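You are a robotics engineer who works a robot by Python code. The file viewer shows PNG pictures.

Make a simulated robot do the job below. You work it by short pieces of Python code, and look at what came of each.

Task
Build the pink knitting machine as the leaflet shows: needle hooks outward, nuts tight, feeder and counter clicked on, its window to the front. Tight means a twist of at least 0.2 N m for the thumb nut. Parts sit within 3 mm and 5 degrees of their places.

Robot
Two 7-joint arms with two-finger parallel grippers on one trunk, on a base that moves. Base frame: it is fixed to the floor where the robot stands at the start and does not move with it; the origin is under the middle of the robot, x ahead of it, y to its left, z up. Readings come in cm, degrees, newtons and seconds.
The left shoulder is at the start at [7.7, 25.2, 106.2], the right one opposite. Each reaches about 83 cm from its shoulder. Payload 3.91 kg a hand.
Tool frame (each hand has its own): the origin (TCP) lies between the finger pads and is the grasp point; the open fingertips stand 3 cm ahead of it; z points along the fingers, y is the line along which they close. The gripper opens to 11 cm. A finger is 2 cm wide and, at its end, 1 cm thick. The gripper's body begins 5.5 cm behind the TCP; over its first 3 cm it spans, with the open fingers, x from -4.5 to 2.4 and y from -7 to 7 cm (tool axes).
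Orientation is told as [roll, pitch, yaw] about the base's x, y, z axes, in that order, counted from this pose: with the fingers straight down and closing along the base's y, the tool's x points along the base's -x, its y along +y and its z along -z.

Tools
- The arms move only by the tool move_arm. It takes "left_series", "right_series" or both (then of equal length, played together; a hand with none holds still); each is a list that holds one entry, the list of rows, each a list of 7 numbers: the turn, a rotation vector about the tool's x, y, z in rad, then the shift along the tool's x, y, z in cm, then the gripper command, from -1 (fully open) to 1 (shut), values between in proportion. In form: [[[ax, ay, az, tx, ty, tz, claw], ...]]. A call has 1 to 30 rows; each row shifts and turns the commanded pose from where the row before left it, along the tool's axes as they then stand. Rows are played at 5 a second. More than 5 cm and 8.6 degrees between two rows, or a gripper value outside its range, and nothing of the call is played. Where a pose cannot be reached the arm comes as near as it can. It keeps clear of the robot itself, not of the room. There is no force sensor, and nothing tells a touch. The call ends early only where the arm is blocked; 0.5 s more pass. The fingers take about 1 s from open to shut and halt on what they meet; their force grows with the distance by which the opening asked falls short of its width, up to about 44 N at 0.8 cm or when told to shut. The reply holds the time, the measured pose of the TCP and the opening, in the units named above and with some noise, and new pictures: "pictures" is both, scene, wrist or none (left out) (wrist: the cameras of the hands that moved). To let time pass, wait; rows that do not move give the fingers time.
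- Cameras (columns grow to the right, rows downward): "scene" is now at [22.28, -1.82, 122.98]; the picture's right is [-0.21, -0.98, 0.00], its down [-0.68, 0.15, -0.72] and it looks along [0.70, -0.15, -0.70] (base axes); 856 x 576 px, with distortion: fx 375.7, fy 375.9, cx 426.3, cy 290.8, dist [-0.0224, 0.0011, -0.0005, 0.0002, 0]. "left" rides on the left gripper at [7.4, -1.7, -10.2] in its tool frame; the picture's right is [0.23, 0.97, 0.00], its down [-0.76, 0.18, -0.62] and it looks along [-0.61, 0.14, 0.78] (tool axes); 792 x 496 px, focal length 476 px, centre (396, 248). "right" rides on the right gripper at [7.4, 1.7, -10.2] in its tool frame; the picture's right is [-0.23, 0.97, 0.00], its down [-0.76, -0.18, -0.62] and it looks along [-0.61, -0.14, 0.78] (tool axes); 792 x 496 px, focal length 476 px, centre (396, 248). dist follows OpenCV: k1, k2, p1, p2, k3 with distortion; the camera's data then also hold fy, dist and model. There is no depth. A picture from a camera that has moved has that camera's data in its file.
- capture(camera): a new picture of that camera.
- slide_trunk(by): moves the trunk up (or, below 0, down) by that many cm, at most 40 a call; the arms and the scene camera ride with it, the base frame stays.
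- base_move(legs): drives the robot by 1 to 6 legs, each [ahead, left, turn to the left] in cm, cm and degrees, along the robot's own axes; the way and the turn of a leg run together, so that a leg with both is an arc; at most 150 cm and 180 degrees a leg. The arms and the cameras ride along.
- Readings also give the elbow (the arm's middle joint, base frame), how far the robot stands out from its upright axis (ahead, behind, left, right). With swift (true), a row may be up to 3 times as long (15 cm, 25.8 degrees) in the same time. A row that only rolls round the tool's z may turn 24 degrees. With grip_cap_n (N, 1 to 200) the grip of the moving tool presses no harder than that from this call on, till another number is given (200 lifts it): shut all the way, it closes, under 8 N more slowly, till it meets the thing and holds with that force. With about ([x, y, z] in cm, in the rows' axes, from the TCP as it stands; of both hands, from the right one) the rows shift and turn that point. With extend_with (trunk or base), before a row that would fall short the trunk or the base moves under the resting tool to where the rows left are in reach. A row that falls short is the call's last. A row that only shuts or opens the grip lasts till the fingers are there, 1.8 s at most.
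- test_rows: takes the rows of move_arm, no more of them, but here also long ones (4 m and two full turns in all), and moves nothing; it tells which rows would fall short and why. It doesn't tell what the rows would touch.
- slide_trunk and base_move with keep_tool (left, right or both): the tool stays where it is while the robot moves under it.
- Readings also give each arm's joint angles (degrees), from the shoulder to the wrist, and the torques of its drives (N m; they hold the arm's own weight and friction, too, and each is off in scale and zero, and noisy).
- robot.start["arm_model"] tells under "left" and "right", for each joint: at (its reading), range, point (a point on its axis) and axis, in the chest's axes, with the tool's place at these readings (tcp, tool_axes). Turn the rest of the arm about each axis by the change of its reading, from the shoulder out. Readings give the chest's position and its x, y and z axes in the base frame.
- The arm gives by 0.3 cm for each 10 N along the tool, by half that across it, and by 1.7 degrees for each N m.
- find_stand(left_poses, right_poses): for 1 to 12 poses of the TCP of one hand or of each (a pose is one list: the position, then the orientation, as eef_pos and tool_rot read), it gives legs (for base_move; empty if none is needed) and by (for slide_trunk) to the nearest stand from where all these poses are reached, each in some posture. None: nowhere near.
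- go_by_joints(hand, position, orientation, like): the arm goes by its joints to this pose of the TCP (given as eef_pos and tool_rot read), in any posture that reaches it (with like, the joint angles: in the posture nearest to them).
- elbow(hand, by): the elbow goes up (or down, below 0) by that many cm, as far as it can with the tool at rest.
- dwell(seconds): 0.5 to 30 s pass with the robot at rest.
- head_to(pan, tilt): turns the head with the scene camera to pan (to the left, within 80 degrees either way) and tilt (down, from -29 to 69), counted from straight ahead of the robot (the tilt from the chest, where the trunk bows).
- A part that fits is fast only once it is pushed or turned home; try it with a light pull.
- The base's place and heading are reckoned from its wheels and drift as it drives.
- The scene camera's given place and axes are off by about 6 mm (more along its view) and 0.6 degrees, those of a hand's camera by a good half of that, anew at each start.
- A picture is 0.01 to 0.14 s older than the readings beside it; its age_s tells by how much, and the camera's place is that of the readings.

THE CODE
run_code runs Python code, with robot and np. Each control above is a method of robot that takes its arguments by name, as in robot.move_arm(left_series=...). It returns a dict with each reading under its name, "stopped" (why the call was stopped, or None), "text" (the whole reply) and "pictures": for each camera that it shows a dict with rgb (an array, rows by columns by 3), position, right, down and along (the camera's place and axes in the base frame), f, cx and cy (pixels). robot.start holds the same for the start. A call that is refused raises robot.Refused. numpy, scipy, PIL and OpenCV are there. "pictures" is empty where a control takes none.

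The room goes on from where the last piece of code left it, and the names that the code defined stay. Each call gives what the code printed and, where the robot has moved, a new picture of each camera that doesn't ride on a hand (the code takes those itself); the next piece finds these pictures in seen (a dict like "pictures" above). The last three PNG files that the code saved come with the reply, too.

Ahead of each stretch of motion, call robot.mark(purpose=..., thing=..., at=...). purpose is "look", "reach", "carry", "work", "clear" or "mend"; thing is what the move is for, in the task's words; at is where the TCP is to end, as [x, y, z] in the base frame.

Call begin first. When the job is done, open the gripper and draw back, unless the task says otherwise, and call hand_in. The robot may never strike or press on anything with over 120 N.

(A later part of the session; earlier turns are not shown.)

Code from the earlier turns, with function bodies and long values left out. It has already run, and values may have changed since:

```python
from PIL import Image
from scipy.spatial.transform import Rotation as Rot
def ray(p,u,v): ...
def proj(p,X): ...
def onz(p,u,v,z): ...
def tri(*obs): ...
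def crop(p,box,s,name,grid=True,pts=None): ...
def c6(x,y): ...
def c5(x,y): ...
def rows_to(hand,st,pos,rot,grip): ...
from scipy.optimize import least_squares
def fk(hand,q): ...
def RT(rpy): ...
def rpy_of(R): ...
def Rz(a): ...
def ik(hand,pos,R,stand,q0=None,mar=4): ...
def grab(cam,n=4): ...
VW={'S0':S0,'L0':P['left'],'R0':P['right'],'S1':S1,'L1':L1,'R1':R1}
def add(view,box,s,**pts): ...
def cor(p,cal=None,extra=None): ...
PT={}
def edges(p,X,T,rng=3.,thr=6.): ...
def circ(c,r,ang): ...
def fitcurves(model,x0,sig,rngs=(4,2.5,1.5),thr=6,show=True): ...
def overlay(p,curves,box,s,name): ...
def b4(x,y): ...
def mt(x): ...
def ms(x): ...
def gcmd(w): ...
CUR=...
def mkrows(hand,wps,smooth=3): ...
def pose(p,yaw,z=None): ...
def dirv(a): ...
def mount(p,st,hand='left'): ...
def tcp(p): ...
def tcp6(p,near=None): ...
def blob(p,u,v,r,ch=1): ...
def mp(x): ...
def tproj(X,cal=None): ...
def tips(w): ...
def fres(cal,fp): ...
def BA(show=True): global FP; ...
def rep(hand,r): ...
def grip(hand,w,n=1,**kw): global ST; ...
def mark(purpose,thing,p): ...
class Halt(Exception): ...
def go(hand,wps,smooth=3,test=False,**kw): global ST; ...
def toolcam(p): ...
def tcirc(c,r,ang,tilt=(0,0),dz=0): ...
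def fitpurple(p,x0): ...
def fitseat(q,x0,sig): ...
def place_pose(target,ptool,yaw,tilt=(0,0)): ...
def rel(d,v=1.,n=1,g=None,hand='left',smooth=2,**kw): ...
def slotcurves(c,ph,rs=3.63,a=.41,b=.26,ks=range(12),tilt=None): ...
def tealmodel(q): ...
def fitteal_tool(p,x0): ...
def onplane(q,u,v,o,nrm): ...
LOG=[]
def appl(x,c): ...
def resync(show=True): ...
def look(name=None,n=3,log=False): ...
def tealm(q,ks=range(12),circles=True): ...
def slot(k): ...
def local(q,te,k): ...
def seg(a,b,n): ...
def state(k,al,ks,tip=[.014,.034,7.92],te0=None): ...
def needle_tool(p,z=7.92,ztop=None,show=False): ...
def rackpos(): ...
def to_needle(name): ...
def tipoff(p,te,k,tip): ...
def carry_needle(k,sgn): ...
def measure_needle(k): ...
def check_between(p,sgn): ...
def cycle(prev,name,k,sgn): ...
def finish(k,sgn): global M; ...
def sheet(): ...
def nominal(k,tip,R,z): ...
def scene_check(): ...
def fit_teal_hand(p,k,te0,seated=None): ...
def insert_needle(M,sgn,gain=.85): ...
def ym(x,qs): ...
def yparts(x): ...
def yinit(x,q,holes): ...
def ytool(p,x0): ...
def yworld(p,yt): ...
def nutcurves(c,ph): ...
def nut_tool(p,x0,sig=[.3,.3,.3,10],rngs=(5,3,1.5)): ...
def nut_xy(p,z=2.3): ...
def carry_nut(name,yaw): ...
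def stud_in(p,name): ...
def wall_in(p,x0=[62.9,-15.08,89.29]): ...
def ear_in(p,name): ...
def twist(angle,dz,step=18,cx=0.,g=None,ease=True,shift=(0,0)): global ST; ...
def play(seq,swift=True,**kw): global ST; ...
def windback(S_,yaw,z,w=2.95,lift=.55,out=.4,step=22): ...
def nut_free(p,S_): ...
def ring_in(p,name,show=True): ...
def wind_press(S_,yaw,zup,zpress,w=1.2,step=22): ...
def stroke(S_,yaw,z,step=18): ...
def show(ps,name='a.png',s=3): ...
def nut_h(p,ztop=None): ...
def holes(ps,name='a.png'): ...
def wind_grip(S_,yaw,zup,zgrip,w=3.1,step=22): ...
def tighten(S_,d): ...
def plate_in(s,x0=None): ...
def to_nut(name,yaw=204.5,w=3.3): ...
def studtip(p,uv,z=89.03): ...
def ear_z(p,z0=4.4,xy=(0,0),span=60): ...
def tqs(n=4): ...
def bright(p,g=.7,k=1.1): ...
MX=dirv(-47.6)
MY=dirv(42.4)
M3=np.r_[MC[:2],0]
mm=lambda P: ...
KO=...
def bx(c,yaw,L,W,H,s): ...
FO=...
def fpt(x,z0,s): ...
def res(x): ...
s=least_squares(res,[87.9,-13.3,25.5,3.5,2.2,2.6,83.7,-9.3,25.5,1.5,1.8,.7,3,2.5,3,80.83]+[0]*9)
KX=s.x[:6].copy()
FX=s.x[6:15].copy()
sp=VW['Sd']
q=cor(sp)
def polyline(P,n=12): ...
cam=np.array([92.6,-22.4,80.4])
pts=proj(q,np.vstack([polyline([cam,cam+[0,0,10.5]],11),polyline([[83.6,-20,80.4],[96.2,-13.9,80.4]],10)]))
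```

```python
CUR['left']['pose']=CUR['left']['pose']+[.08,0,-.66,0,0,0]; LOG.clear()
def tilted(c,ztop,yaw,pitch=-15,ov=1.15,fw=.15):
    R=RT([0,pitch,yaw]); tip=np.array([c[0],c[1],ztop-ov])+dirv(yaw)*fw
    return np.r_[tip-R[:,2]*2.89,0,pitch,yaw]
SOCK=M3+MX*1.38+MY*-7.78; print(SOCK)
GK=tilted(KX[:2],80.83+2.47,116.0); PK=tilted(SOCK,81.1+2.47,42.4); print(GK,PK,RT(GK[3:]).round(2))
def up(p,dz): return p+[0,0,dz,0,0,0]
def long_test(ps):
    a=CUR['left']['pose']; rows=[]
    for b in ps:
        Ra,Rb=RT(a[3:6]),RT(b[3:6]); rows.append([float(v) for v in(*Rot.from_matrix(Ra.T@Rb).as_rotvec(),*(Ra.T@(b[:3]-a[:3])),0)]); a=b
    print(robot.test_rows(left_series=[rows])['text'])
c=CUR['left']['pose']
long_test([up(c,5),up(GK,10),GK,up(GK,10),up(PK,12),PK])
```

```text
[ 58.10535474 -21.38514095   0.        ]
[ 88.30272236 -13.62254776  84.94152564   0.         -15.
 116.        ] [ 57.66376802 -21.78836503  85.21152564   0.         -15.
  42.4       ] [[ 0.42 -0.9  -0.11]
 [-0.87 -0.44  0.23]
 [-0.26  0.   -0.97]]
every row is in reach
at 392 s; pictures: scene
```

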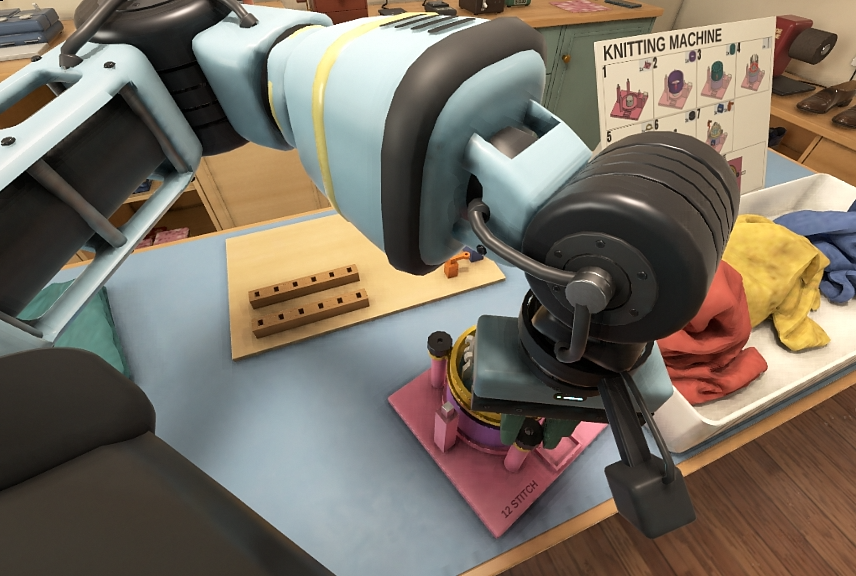

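```python
c=CUR['left']['pose']
mark('clear','thumb nut',up(c,4.5)); grip('left',3.05)
mark('reach','counter',GK)
d=GK-c; m1=c+d*.25; m1[2]=96.8; m2=c+d*.85; m2[2]=94; m2[3:]=GK[3:]
go('left',[(up(c,4.6),None,2.2),(m1,gcmd(4.5),4.5),(m2,None,4.5),(up(GK,4.5),None,3.5),(up(GK,1.9),None,1.5)])
p=look('LK1',log=True); q=cor(p)
pts=np.vstack([proj(q,bx([KX[0],KX[1],80.83],*KX[2:],(a,b,c))) for a in(1,-1) for b in(1,-1) for c in(0,1)])
crop(p,(280,40,540,280),4,'a.png',pts=pts); Image.fromarray(p['rgb']).save('b.png')
```

```text
t=392.9 left [56.17, -16.57, 91.65] [-0.2, 0.2, -3.3] w 2.97 q [133.2, 21.2, -92.3, 121.0, -80.4, 85.9, -57.8] tq [15.51, 0.61, 7.66, -0.9, -0.01, 0.01, -0.07] 
t=398.0 left [88.05, -13.59, 86.91] [0.1, -15.1, 115.8] w 4.47 q [127.8, 13.3, -107.2, 45.3, -76.8, 97.6, -7.8] tq [23.61, 0.54, 5.32, -1.17, -0.1, 0.18, 0.03] 
true [88.24, -13.75, 86.72, 0.06, -15.04, 115.98] err [-0.06, -0.13, -0.12, 0.06, -0.04, -0.02]
at 398 s; pictures: scene, a.png, b.png
```

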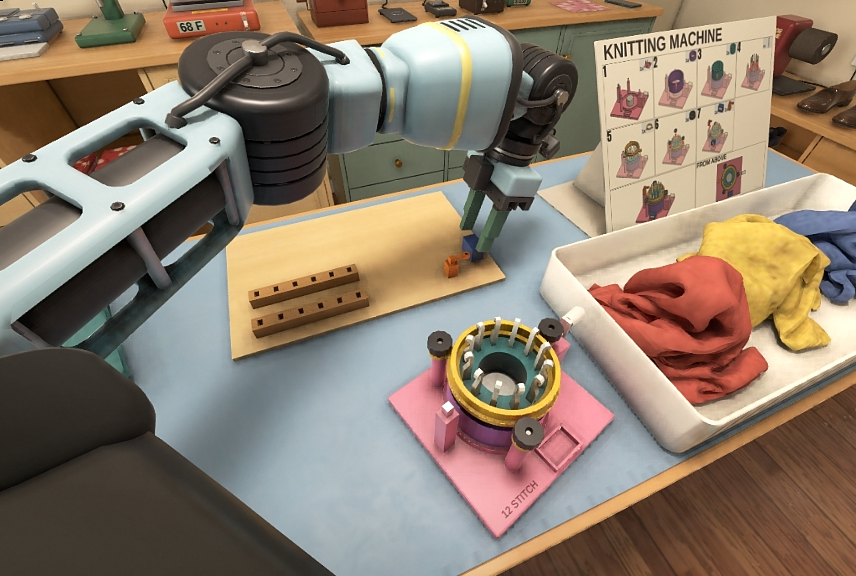

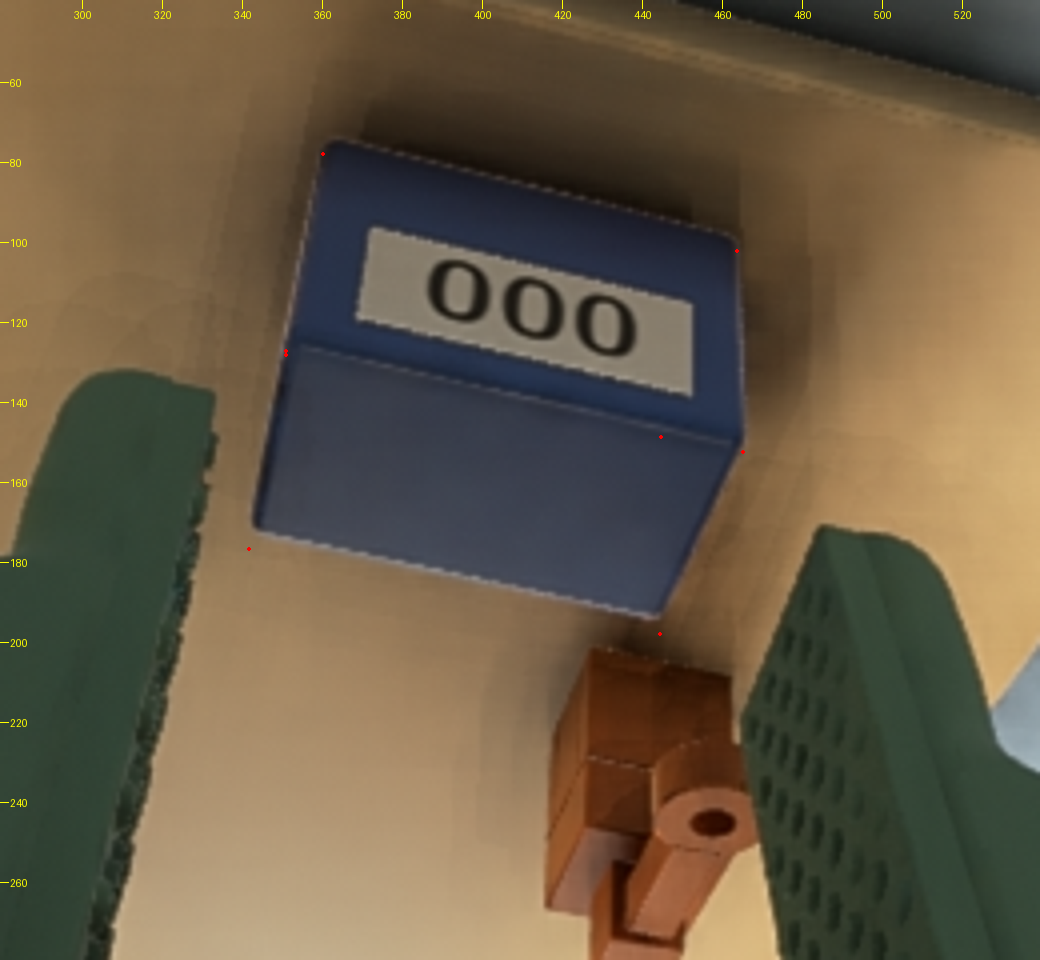

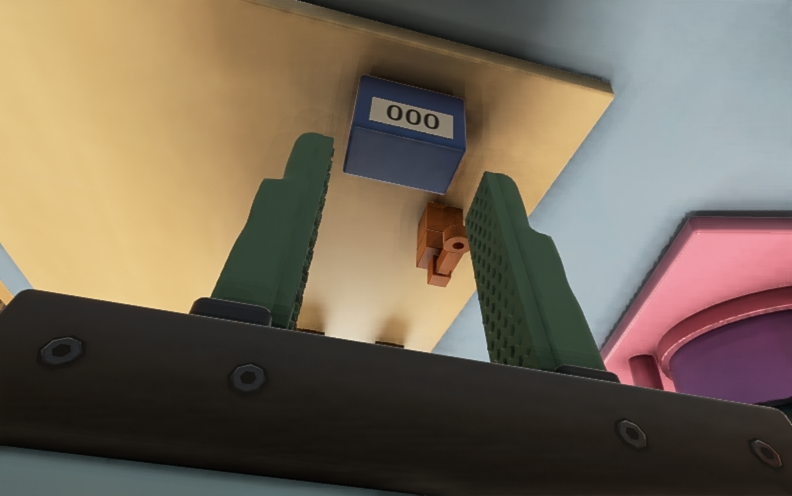

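```python
def rbox(q,c,Rm,L,W,H,eds,r=.12,n=9):
    """silhouette lines of a rounded box; c bottom centre, Rm its axes; eds pairs of corner signs"""
    o=np.array(q['position'],float); Xs=[];Ts=[]; mid=np.array(c)+Rm[:,2]*H/2
    cn=lambda s:mid+Rm@[(L/2-r)*s[0],(W/2-r)*s[1],(H/2-r)*(2*s[2]-1)]
    for a,b,lo,hi in eds:
        A_,B_=cn(a),cn(b); t=(B_-A_)/np.linalg.norm(B_-A_); nn=np.cross(t,A_-o); nn/=np.linalg.norm(nn)
        if nn@((A_+B_)/2-mid)<0: nn=-nn
        Xs.append(A_+np.linspace(lo,hi,n)[:,None]*(B_-A_)+r*nn); Ts.append(np.tile(t,(n,1)))
    return np.vstack(Xs),np.vstack(Ts)
ED=[((1,-1,0),(-1,-1,0),.05,.95),((1,-1,0),(1,-1,1),.05,.95),((-1,-1,0),(-1,-1,1),.05,.95),((1,1,1),(-1,1,1),.05,.95),((1,-1,1),(1,1,1),.05,.95),((-1,-1,1),(-1,1,1),.05,.95)]
def winq(c,Rm,W,w):
    P=[np.array(c)+Rm@[a,-W/2,z] for a,z in[(w[0],w[1]),(-w[0],w[1]),(-w[0],w[2]),(w[0],w[2])]]
    S=[seg(P[i]+(P[(i+1)%4]-P[i])*.1,P[i]+(P[(i+1)%4]-P[i])*.9,7) for i in range(4)]
    return np.vstack([s[0] for s in S]),np.vstack([s[1] for s in S])
def model(x): return [(q,*rbox(q,x[:3],Rz(x[3]),x[4],x[5],x[6],ED))]
x=fitcurves(model,[*(KX[:2]+.1*dirv(-64)[:2]),80.83,26,3.55,2.2,2.5],[.3,.3,.05,2,.1,.1,.1],rngs=(5,3,1.5),thr=3); K1=x
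wv=[Rz(x[3]).T@(onplane(q,*uv,x[:3]-Rz(x[3])[:,1]*x[5]/2,Rz(x[3])[:,1])-x[:3]) for uv in[(372,96),(452.5,115),(452.5,138.5),(368.5,119)]]; print(np.round(wv,2))
crop(p,(320,60,490,210),6,'a.png',pts=proj(q,model(x)[0][1]))
G2=tilted(x[:2],x[2]+x[6],x[3]+90); print(G2,G2-tcp6(p))
```

```text
[ 88.152 -13.266  80.825  25.263   3.522   2.162   2.509] n [54] med 0.17
[[ 1.31 -1.08  1.14]
 [-1.3  -1.08  1.11]
 [-1.29 -1.08  2.23]
 [ 1.3  -1.08  2.25]]
[ 88.40686966 -13.806317    84.97611904   0.         -15.
 115.26297743] [ 0.16878376 -0.05654732 -1.74788805 -0.05637194  0.04293519 -0.71248065]
at 398 s; pictures: a.png
```

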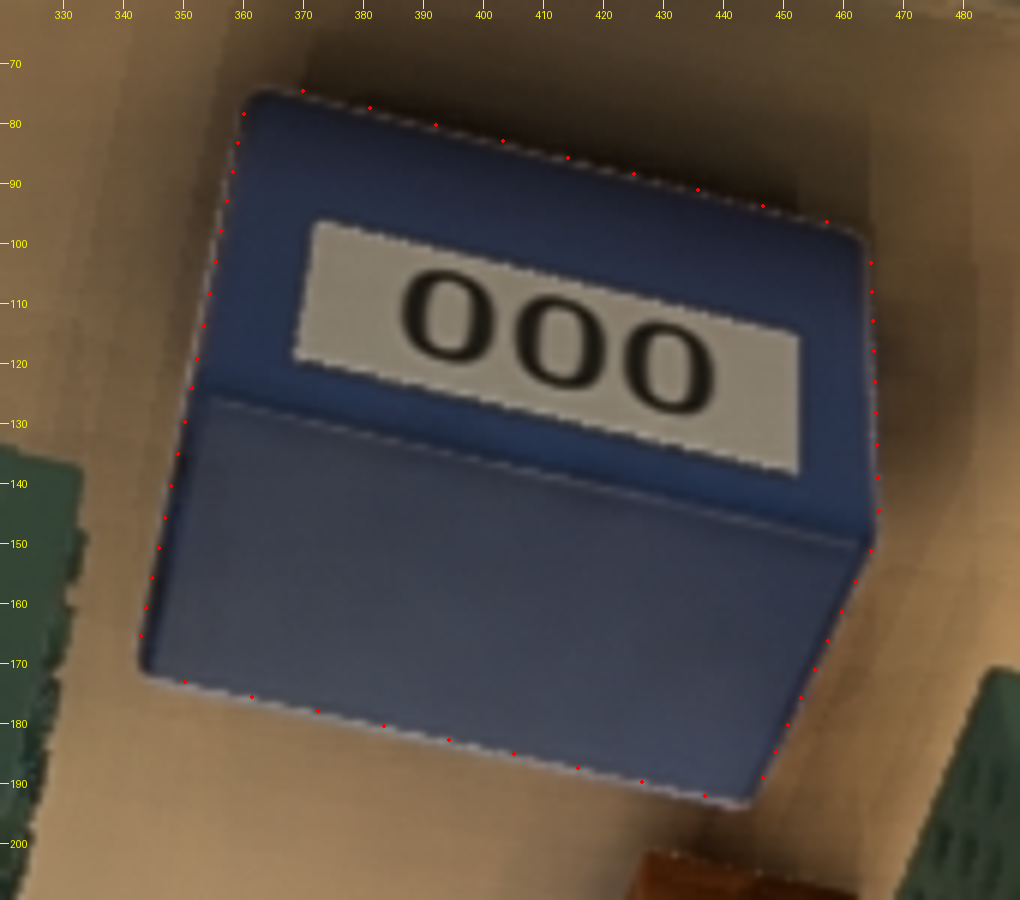

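```python
d=G2-tcp6(p); d[3:5]=0; d[5]=-.5
rel(d,v=.8)
grip('left',0,grip_cap_n=35)
p=look('LK2',log=True); q=cor(p)
ED2=[ED[0],((1,-1,0),(1,-1,1),.05,.4),((-1,-1,0),(-1,-1,1),.05,.4),((1,1,1),(-1,1,1),.1,.8)]
WIN=(1.3,1.125,2.24)
def kfit(q,x0,eds=ED2):
    Rm=lambda x:RT([0,0,0])@RT([0,0,0]).T@Rot.from_euler('xyz',x[3:6],degrees=True).as_matrix()
    m=lambda x:[(q,*rbox(q,x[:3],Rm(x),3.522,2.162,2.509,eds)),(q,*winq(x[:3],Rm(x),2.162,WIN))]
    x=fitcurves(m,x0,[.3,.3,.3,1.5,1,2],rngs=(4,2.5,1.5),thr=3); return x,np.vstack([proj(q,a[1]) for a in m(x)])
x,pts=kfit(q,[*K1[:3],0,0,K1[3]]); crop(bright(p),(310,70,500,260),6,'a.png',pts=pts)
t,R=tcp(p); print('bottom centre in tool',R.T@(x[:3]-t))
```

```text
t=399.1 left [88.25, -13.52, 85.25] [0.2, -15.0, 115.4] w 4.47 q [126.2, 12.8, -107.4, 44.2, -77.5, 96.3, -8.8] tq [23.47, 0.56, 5.14, -1.2, -0.12, 0.16, 0.04] 
t=400.0 left [88.25, -13.52, 85.27] [0.2, -15.0, 115.4] w 3.47 q [126.2, 12.8, -107.4, 44.2, -77.5, 96.3, -8.8] tq [23.46, 0.18, 5.16, -1.43, -0.06, 0.26, -0.02] 
true [88.33, -13.61, 85.19, 0.16, -15.03, 115.48] err [-0.14, 0.07, 0.09, 0.16, -0.03, -0.02]
[ 88.045 -12.961  80.805   4.786  -0.111  25.116] n [23, 17] med 0.12
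bottom centre in tool [ 0.45163272 -0.03193838  4.41417145]
at 400 s; pictures: scene, a.png
```

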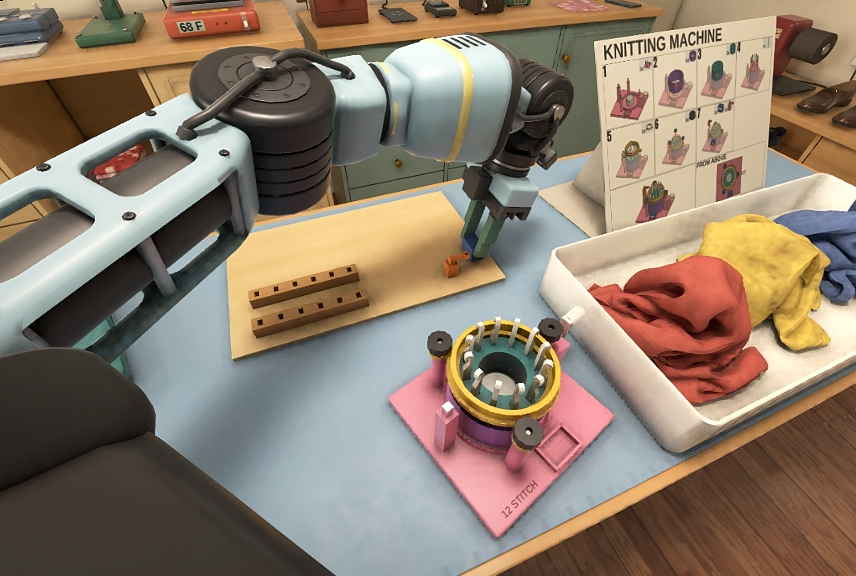

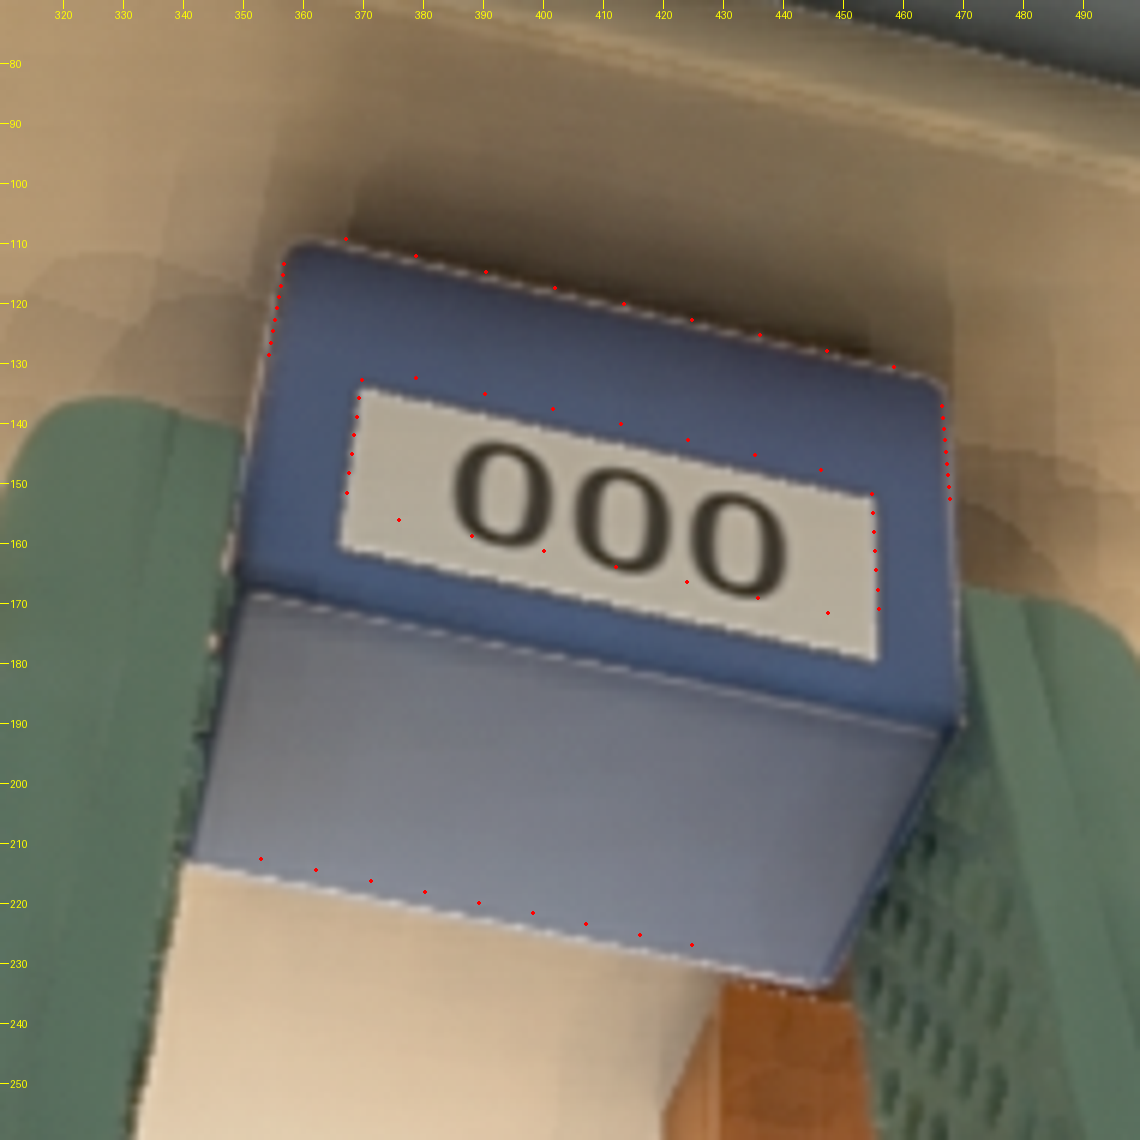

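```python
def wcorn(x): 
    Rm=Rot.from_euler('xyz',x[3:6],degrees=True).as_matrix(); w=WIN
    return np.array([x[:3]+Rm@[a,-1.081,z] for a,z in[(w[0],w[1]),(-w[0],w[1]),(-w[0],w[2]),(w[0],w[2])]])
uv=np.array([(369.5,134),(455,152.5),(455.5,179.5),(366,160.5)])
s=least_squares(lambda y:(proj(q,wcorn(np.r_[y[:3],0,0,y[3]]))-uv).ravel(),[*K1[:3],K1[3]]); print(s.x,s.fun.round(1))
x,pts=kfit(q,[*s.x[:3],0,0,s.x[3]]); crop(bright(p),(310,70,500,260),6,'a.png',pts=pts)
t,R=tcp(p); KB=R.T@(x[:3]-t); KR=R.T@Rot.from_euler('xyz',x[3:6],degrees=True).as_matrix(); print('bottom centre in tool',KB, KR.round(3))
```

```text
[ 88.07893445 -13.06479168  80.87508074  25.62455808] [ 0.2  0.   0.1  0.2 -0.  -0.2 -0.2 -0. ]
[ 88.112 -13.092  80.916  -0.187  -0.395  25.222] n [36, 28] med 0.1
bottom centre in tool [ 0.56502997 -0.03580685  4.26862702] [[ 0.003 -0.965 -0.263]
 [-1.    -0.005  0.01 ]
 [-0.011  0.263 -0.965]]
at 400 s; pictures: a.png
```

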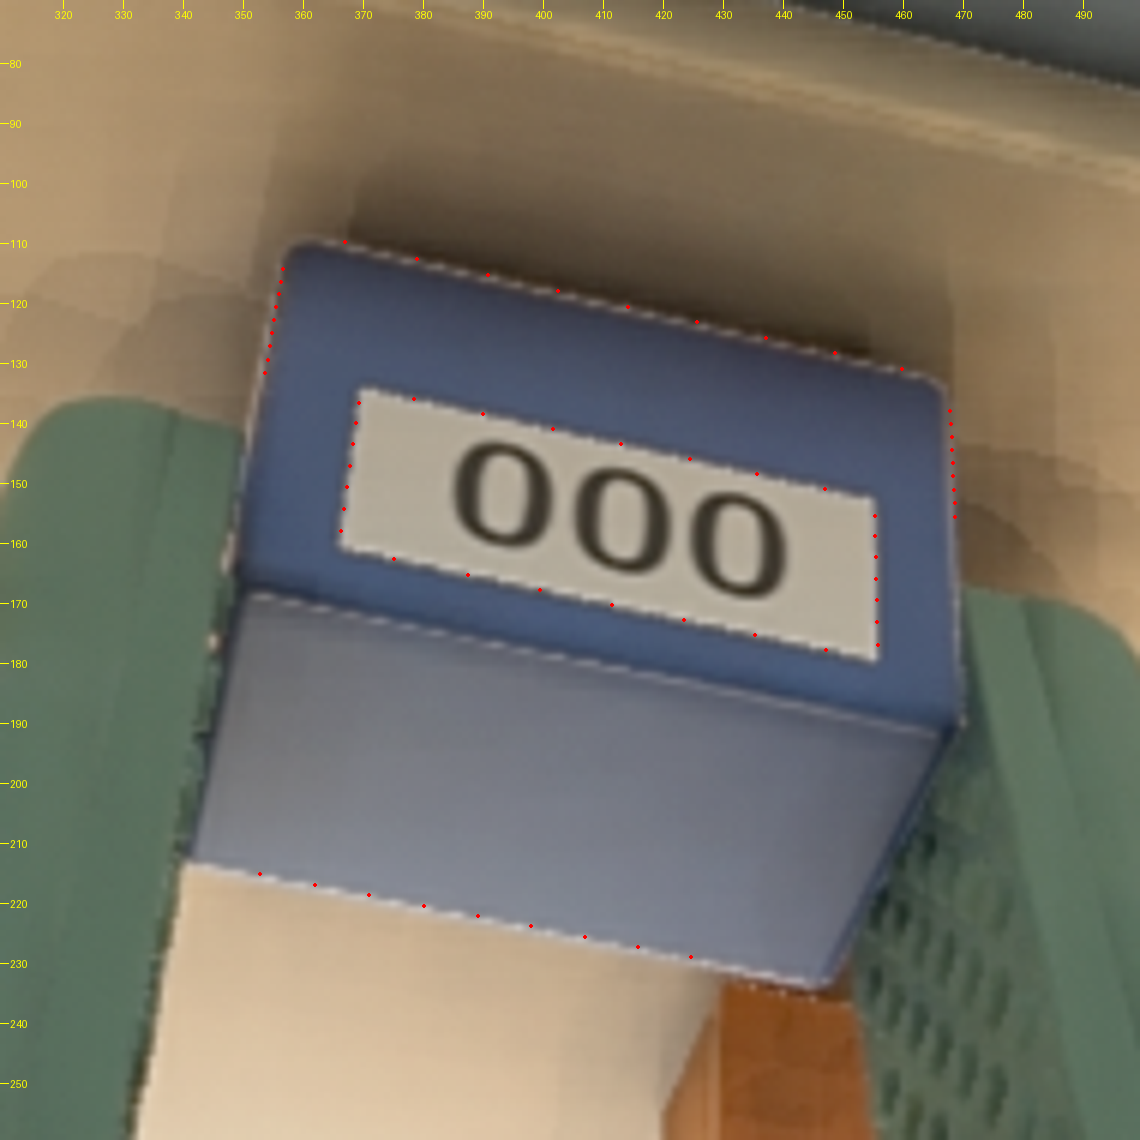

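```python
def kpose(c,zb,yaw=42.4,roll=0,pitch=-15):
    R=RT([roll,pitch,yaw]); return np.r_[np.array([c[0],c[1],zb])-R@KB,roll,pitch,yaw]
PK=kpose(SOCK,81.1); c=CUR['left']['pose']; print(PK)
mark('carry','counter',PK)
d=PK-c; m1=c+d*.3; m1[2]=97.6; m2=PK.copy(); m2[2]=97.6
go('left',[(up(c,4.5),None,2.2),(m1,None,4.5),(m2,None,4),(up(PK,9.5),None,2.),(up(PK,4.5),None,2.2),(up(PK,2.2),None,1.2)])
p=look('LK3',log=True); q=cor(p); t,R=tcp(p)
x0=np.r_[t+R@KB,Rot.from_matrix(R@KR).as_euler('xyz',degrees=True)]; print(x0)
x,pts=kfit(q,x0); 
def sock(x,z=81.83,L=3.64,W=2.32): return np.array([np.r_[x[:2],z]+Rz(x[2])@[a*L/2,b*W/2,0] for a,b in[(1,-1),(-1,-1),(-1,1),(1,1)]])
crop(bright(p),(310,50,500,260),6,'a.png',pts=np.vstack([pts,proj(q,sock([*SOCK[:2],-47.6]))])); Image.fromarray(p['rgb']).save('b.png')
```

```text
[ 57.66839516 -21.73565103  85.3694176    0.         -15.
  42.4       ]
t=404.7 left [57.39, -21.76, 87.81] [-0.3, -15.0, 42.5] w 3.47 q [135.2, 4.4, -102.8, 105.8, -83.8, 89.9, -12.4] tq [16.87, 1.48, 7.7, -0.69, -0.13, 0.21, 0.01] 
true [57.48, -21.83, 87.6, -0.24, -15.0, 42.49] err [-0.18, -0.09, 0.03, -0.24, 0.0, 0.09]
[ 57.93187001 -21.49202082  83.32850432  -0.2217599   -0.77781137
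 -47.86786776]
[ 57.873 -21.594  83.513   0.895  -0.483 -47.796] n [36, 28] med 0.15
at 405 s; pictures: scene, a.png, b.png
```

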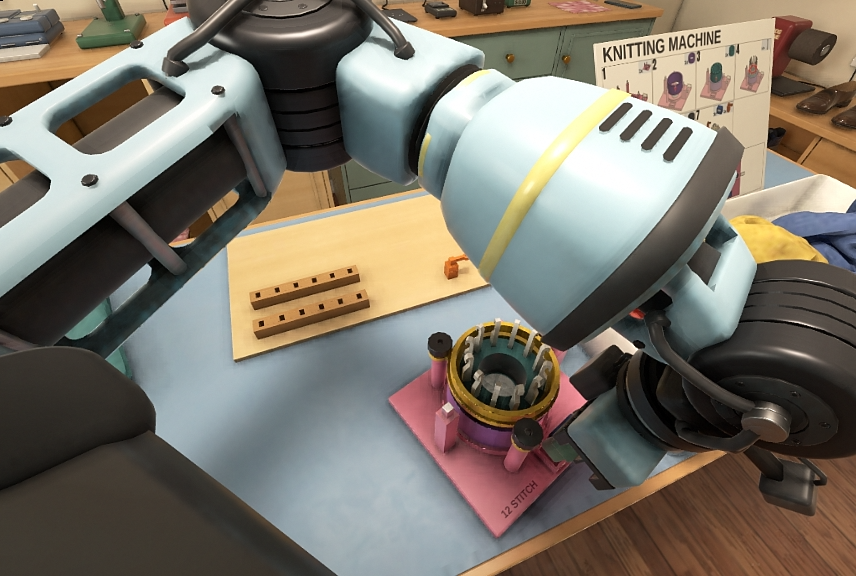

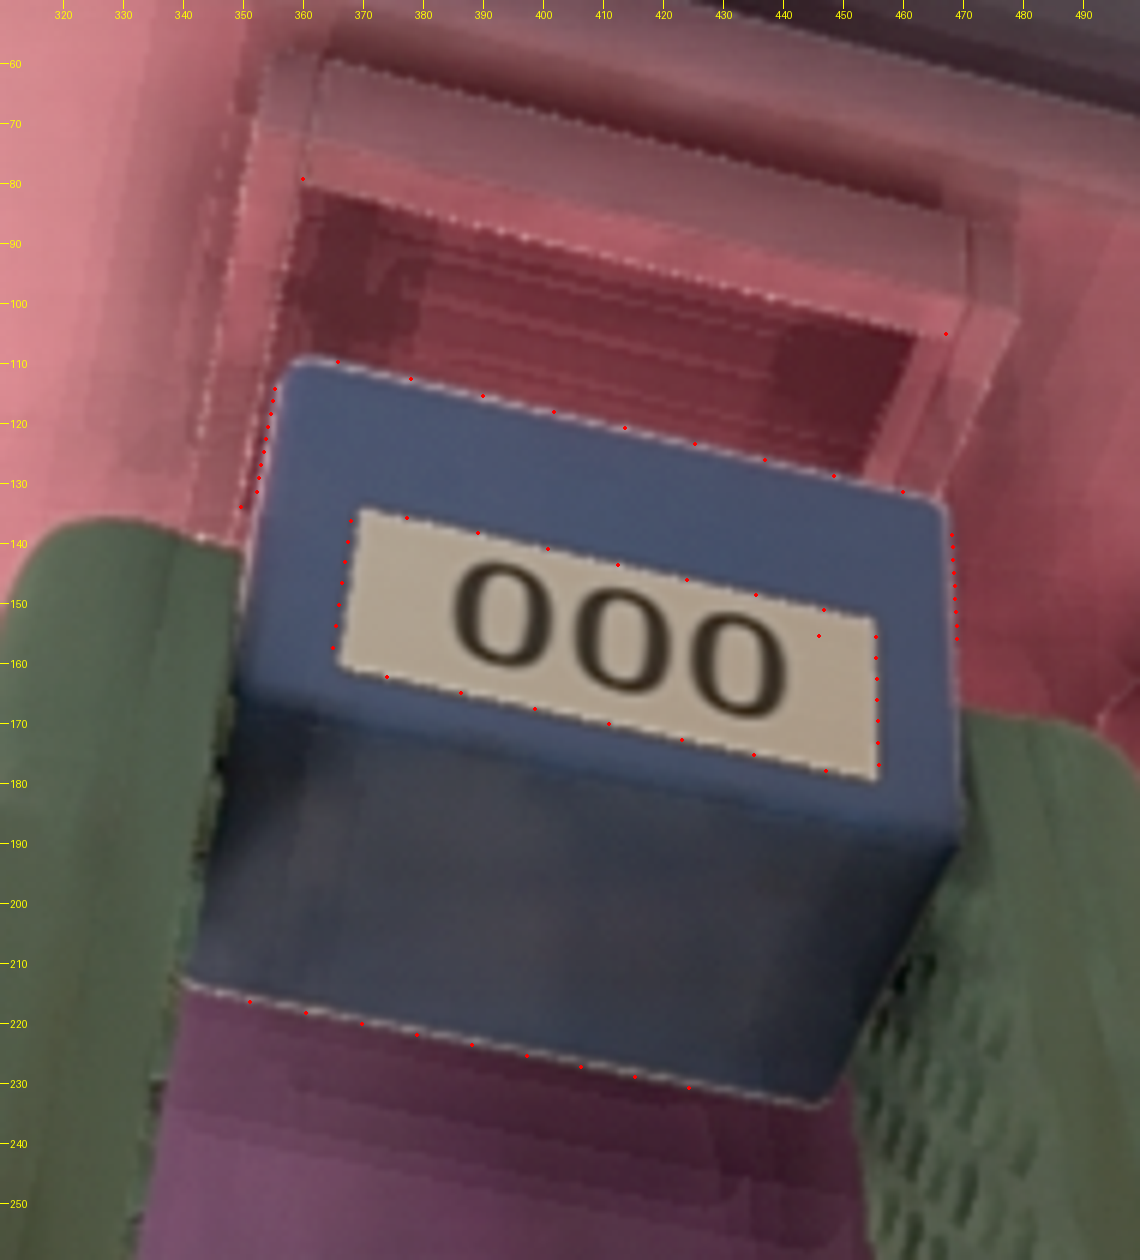

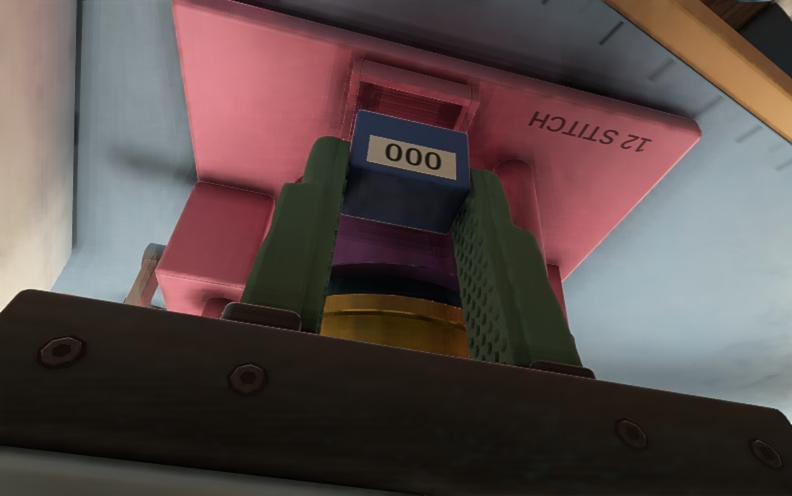

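```python
def sfit(q,c1,c2,z=81.83):
    a,b=onz(q,*c1,z),onz(q,*c2,z); d=a-b; ya=np.degrees(np.arctan2(d[1],d[0])); c=(a+b)/2+dirv(ya+90)*1.16
    print('socket',c.round(3),'len',np.linalg.norm(d).round(3),'yaw',round(ya,2)); return c,ya
sc,ya=sfit(q,(359.7,80),(469,106))
d=sc-x0[:3]; d[2]=82.15-x0[2]; print(d)
rel(np.r_[d,.2,0,.1],v=.5)
p=look('LK4',log=True); q=cor(p); t,R=tcp(p); x0=np.r_[t+R@KB,Rot.from_matrix(R@KR).as_euler('xyz',degrees=True)]; print(x0)
crop(bright(p),(330,70,500,170),7,'a.png',pts=np.vstack([proj(q,sock([*x0[:2],x0[5]])),proj(q,wcorn(x0))]))
```

```text
socket [ 58.096 -21.346  81.83 ] len 3.715 yaw -47.46
[ 0.16455846  0.14608083 -1.17850432]
t=405.8 left [57.38, -21.59, 86.51] [-0.2, -15.0, 42.5] w 3.47 q [134.1, 4.5, -103.9, 106.0, -85.2, 89.1, -12.1] tq [16.09, 0.92, 7.26, -0.98, 0.04, 0.18, -0.05] 
true [57.76, -21.6, 86.24, -0.26, -15.04, 42.54] err [-0.07, -0.01, -0.15, -0.46, -0.04, 0.04]
[ 58.21406029 -21.26390128  81.97510255  -0.1824311   -0.79411134
 -47.82382026]
at 406 s; pictures: scene, a.png
```

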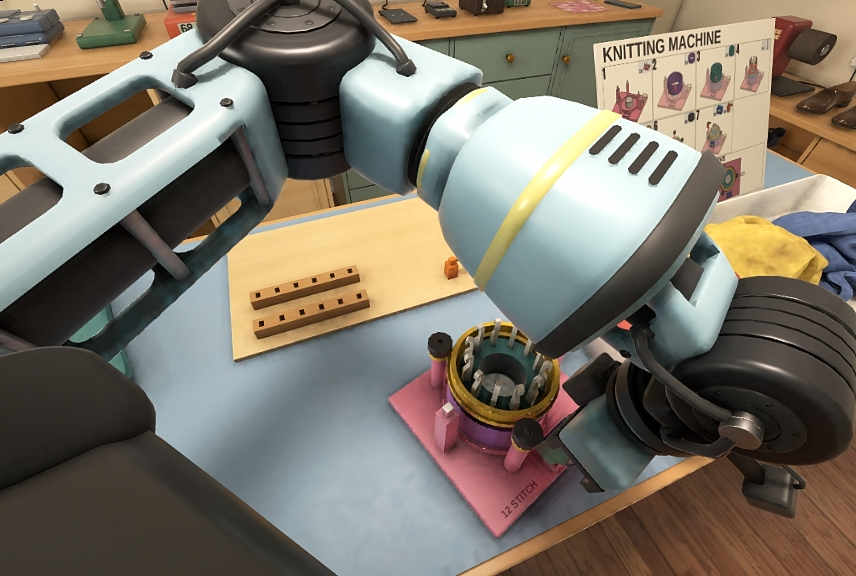

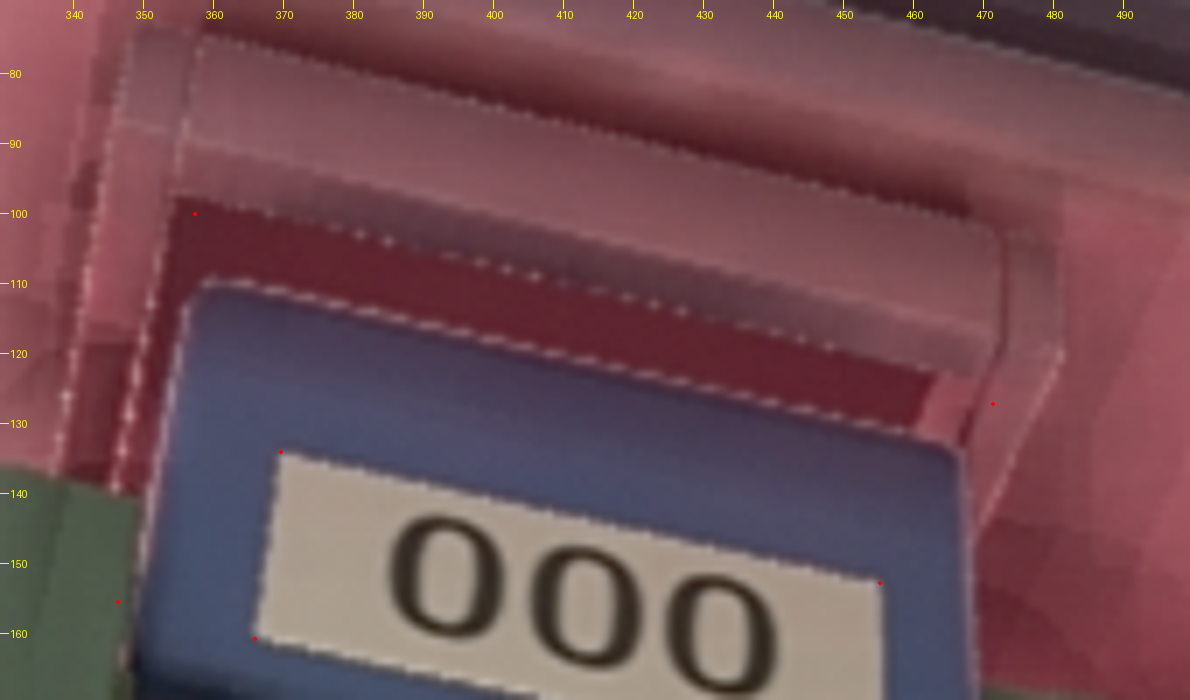

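```python
sc,ya=sfit(q,(354.3,97.5),(470.5,124.3),81.74); d=sc-x0[:3]; print(d@MX,d@MY)
c=CUR['left']['pose'].copy(); c[:3]+=MX*.06-MY*.02; g=CUR['left']['g']
play([(up(c,0),g),(up(c,-.15),g),(up(c,-.35),g),(up(c,-.55),g),(up(c,-.75),g)],swift=False)
p=look('LK5',log=True); q=cor(p); t,R=tcp(p); x0=np.r_[t+R@KB,Rot.from_matrix(R@KR).as_euler('xyz',degrees=True)]; print(x0)
crop(bright(p),(330,70,500,200),7,'a.png',pts=np.vstack([proj(q,sock([*x0[:2],x0[5]])),proj(q,wcorn(x0))]))
```

```text
socket [ 58.243 -21.319  81.74 ] len 3.706 yaw -47.28
0.06019218890126364 -0.016349065428803957
t=406.9 left [57.74, -21.66, 86.5] [0.2, -15.2, 42.4] w 3.47 q [133.8, 4.3, -104.0, 105.3, -85.1, 89.4, -12.7] tq [11.3, -0.12, 3.35, -0.45, -0.09, -1.2, 0.03] 
true [57.74, -21.71, 86.26, 0.14, -15.24, 42.42] err [-0.12, -0.06, 0.62, -0.06, -0.24, -0.08]
[ 5.81841101e+01 -2.13361732e+01  8.19936122e+01  2.23423666e-02
 -4.10460778e-01 -4.78437739e+01]
at 407 s; pictures: scene, a.png
```

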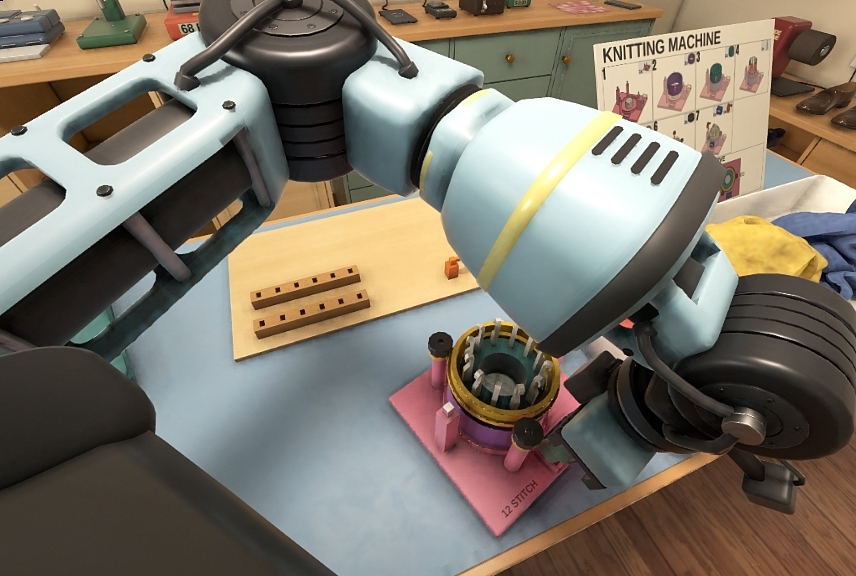

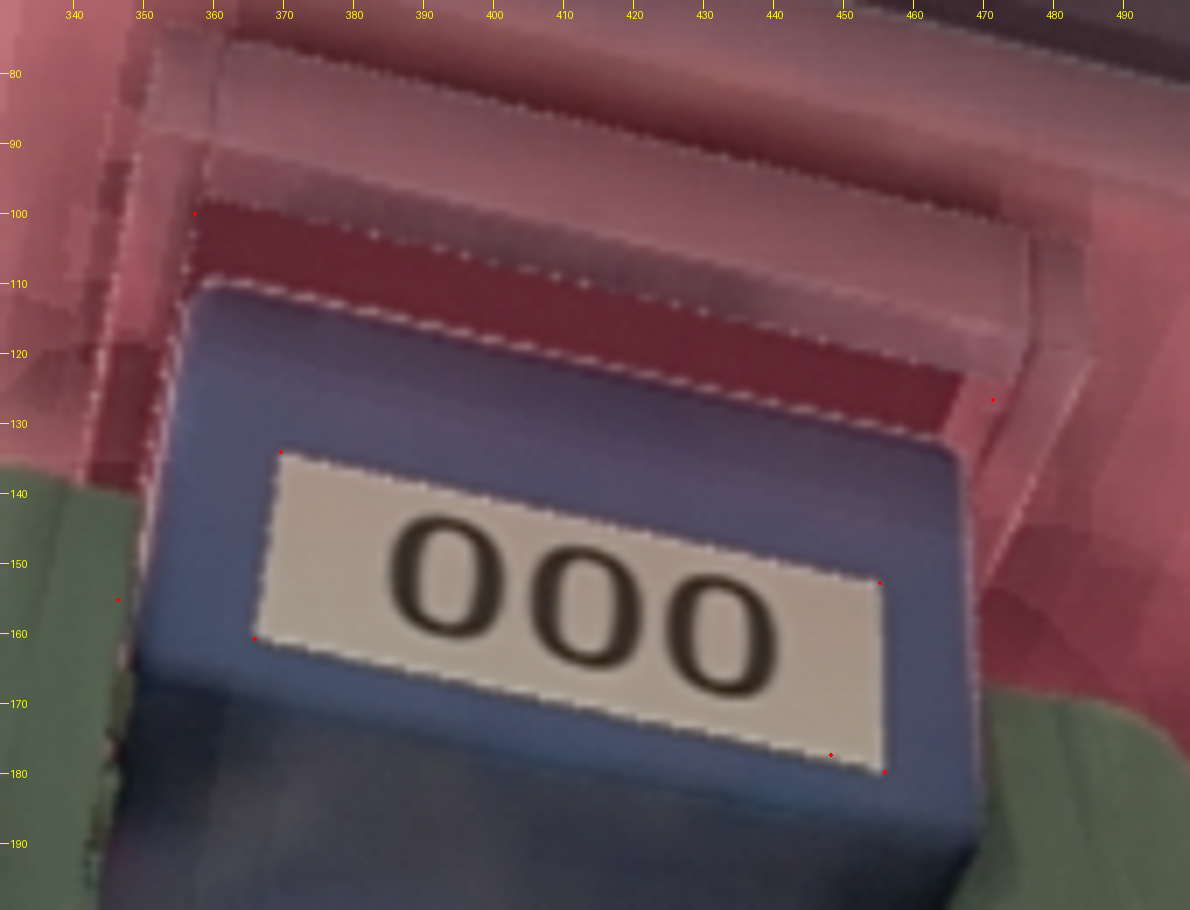

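```python
for z in(81.9,81.99,82.05):
    sc,ya=sfit(q,(357.7,98),(474.5,124.6),z); d=sc-x0[:3]; print(z,d@MX,d@MY)
# rim height from the outer front wall
for a,b in[((352,73.7),(350,87.5)),((485,104),(485.5,121.5))]:
    B=onz(q,*a,81.1); print(onplane(q,*b,B,MY)[2]-81.1)
Image.fromarray(bright(p)['rgb']).save('b.png')
```

```text
socket [ 58.058 -21.408  81.9  ] len 3.685 yaw -47.39
81.9 -0.03199236522803033 -0.141671043762463
socket [ 58.018 -21.464  81.99 ] len 3.657 yaw -47.39
81.99 -0.017779345877702347 -0.20917057631676575
socket [ 57.991 -21.501  82.05 ] len 3.639 yaw -47.39
82.05 -0.008303999644142204 -0.25417026468629556
0.6910214990877535
0.8703410951576416
at 407 s; pictures: b.png
```

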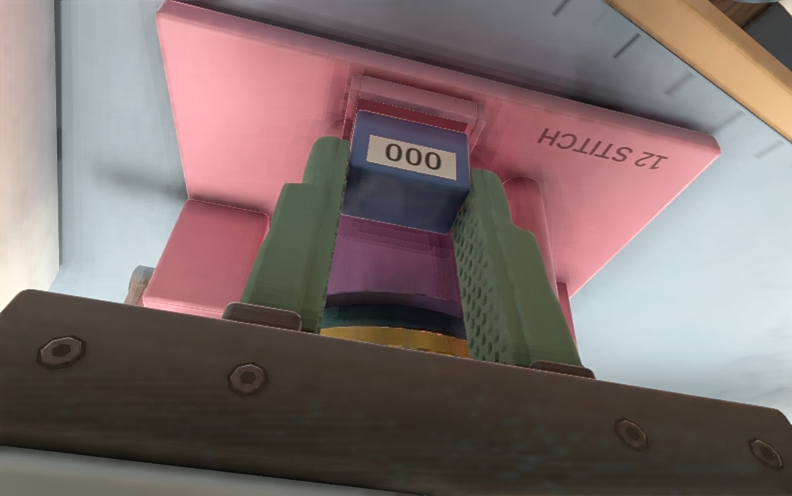

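```python
mark('mend','counter',PK)
c0=c.copy(); c=c0.copy(); c[:3]+=-MX*.03-MY*.2
play([(up(c0,-.2),g),(up(c0,.15),g),(up(c,.18),g),(up(c,.1),g),(up(c,-.1),g),(up(c,-.3),g),(up(c,-.5),g)],swift=False)
p=look('LK6',log=True); q=cor(p); t,R=tcp(p); x0=np.r_[t+R@KB,Rot.from_matrix(R@KR).as_euler('xyz',degrees=True)]; print(x0)
crop(bright(p),(330,70,500,200),7,'a.png',pts=np.vstack([proj(q,sock([*x0[:2],x0[5]],81.95)),proj(q,wcorn(x0))]))
```

```text
t=408.8 left [57.53, -21.74, 86.07] [0.1, -14.7, 42.4] w 3.47 q [133.4, 4.3, -104.0, 105.5, -85.5, 88.9, -12.4] tq [16.47, 1.08, 7.43, -0.95, -0.08, 0.26, 0.02] 
true [57.55, -21.82, 85.94, 0.15, -14.75, 42.39] err [-0.14, -0.06, 0.05, -0.05, 0.25, -0.11]
[ 57.96908798 -21.47872757  81.66505581  -0.47095975  -0.40426674
 -47.86680998]
at 409 s; pictures: scene, a.png
```

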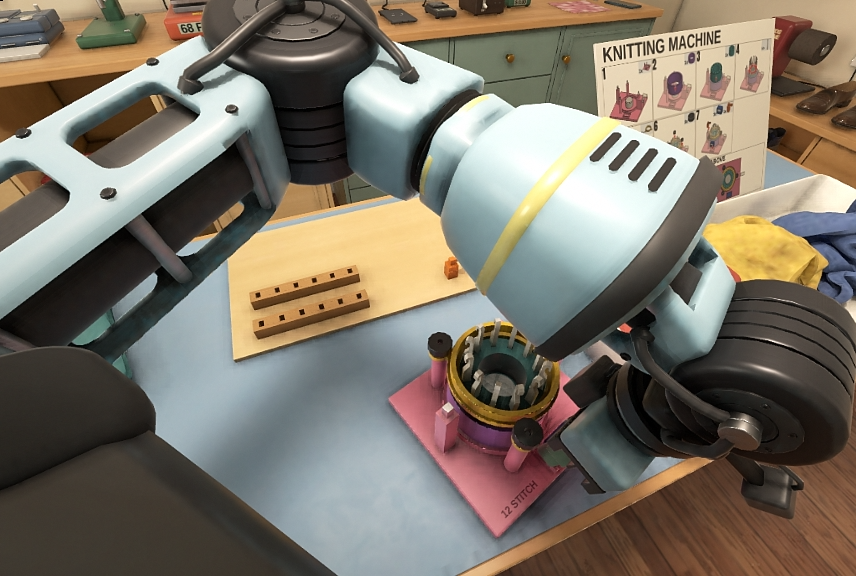

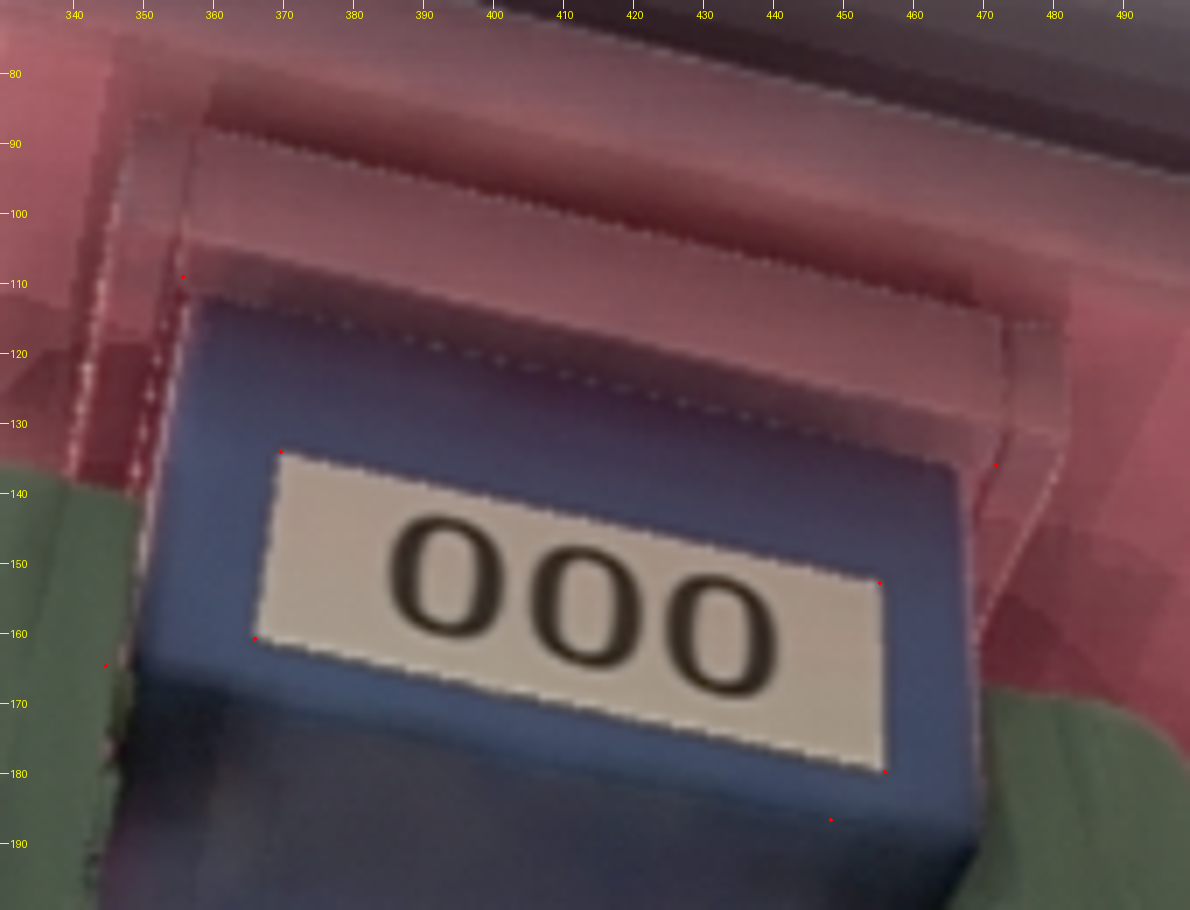

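```python
mark('work','counter',up(c,-1.3))
def kdepth(p,a=(356,110),rng=None):
    q=cor(p); t,R=tcp(p); x0=np.r_[t+R@KB,Rot.from_matrix(R@KR).as_euler('xyz',degrees=True)]
    # rim's outer top front edge and the window, both in the same picture
    m=lambda x:[(q,*seg(np.r_[x0[:2],x[0]]-MY*1.17-MX*1.5,np.r_[x0[:2],x[0]]-MY*1.17+MX*1.5,15))]
    x=fitcurves(m,[81.92],[.3],rngs=(4,2),thr=2,show=False); print('rim above counter bottom',(x[0]-x0[2]).round(2),'bottom z',x0[2].round(2)); return x0
PS=[]
for dz in(-1.0,-1.6):
    rel([0,0,c[2]+dz-CUR['left']['pose'][2]],v=.2,smooth=1); p=look(); kdepth(p); PS.append(p)
def strip(ps,box=(330,70,500,200),s=4,name='a.png'):
    a=np.hstack([bright(p)['rgb'][box[1]:box[3],box[0]:box[2]] for p in ps]); Image.fromarray(a).resize((a.shape[1]*s,a.shape[0]*s),Image.BICUBIC).save(name)
strip(PS)
```

```text
t=409.6 left [57.46, -21.77, 85.64] [0.2, -14.9, 42.2] w 3.47 q [133.0, 4.1, -104.4, 105.3, -85.8, 88.8, -12.3] tq [14.97, 1.95, 6.12, 0.12, 0.4, 0.49, 0.01] 
true [57.62, -21.95, 85.55, 0.32, -14.89, 42.31] err [-0.07, -0.19, 0.15, 0.12, 0.11, -0.19]
rim above counter bottom 0.5 bottom z 81.28
t=410.3 left [57.46, -21.77, 85.64] [0.2, -15.0, 42.4] w 3.47 q [132.9, 4.0, -104.4, 105.0, -85.9, 88.9, -12.5] tq [10.59, 0.67, 2.73, -0.62, -0.14, -0.41, -0.01] 
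true [57.61, -21.95, 85.54, 0.29, -14.95, 42.32] err [-0.09, -0.19, 0.75, 0.09, 0.05, -0.18]
rim above counter bottom 0.49 bottom z 81.27
at 410 s; pictures: scene, a.png
```

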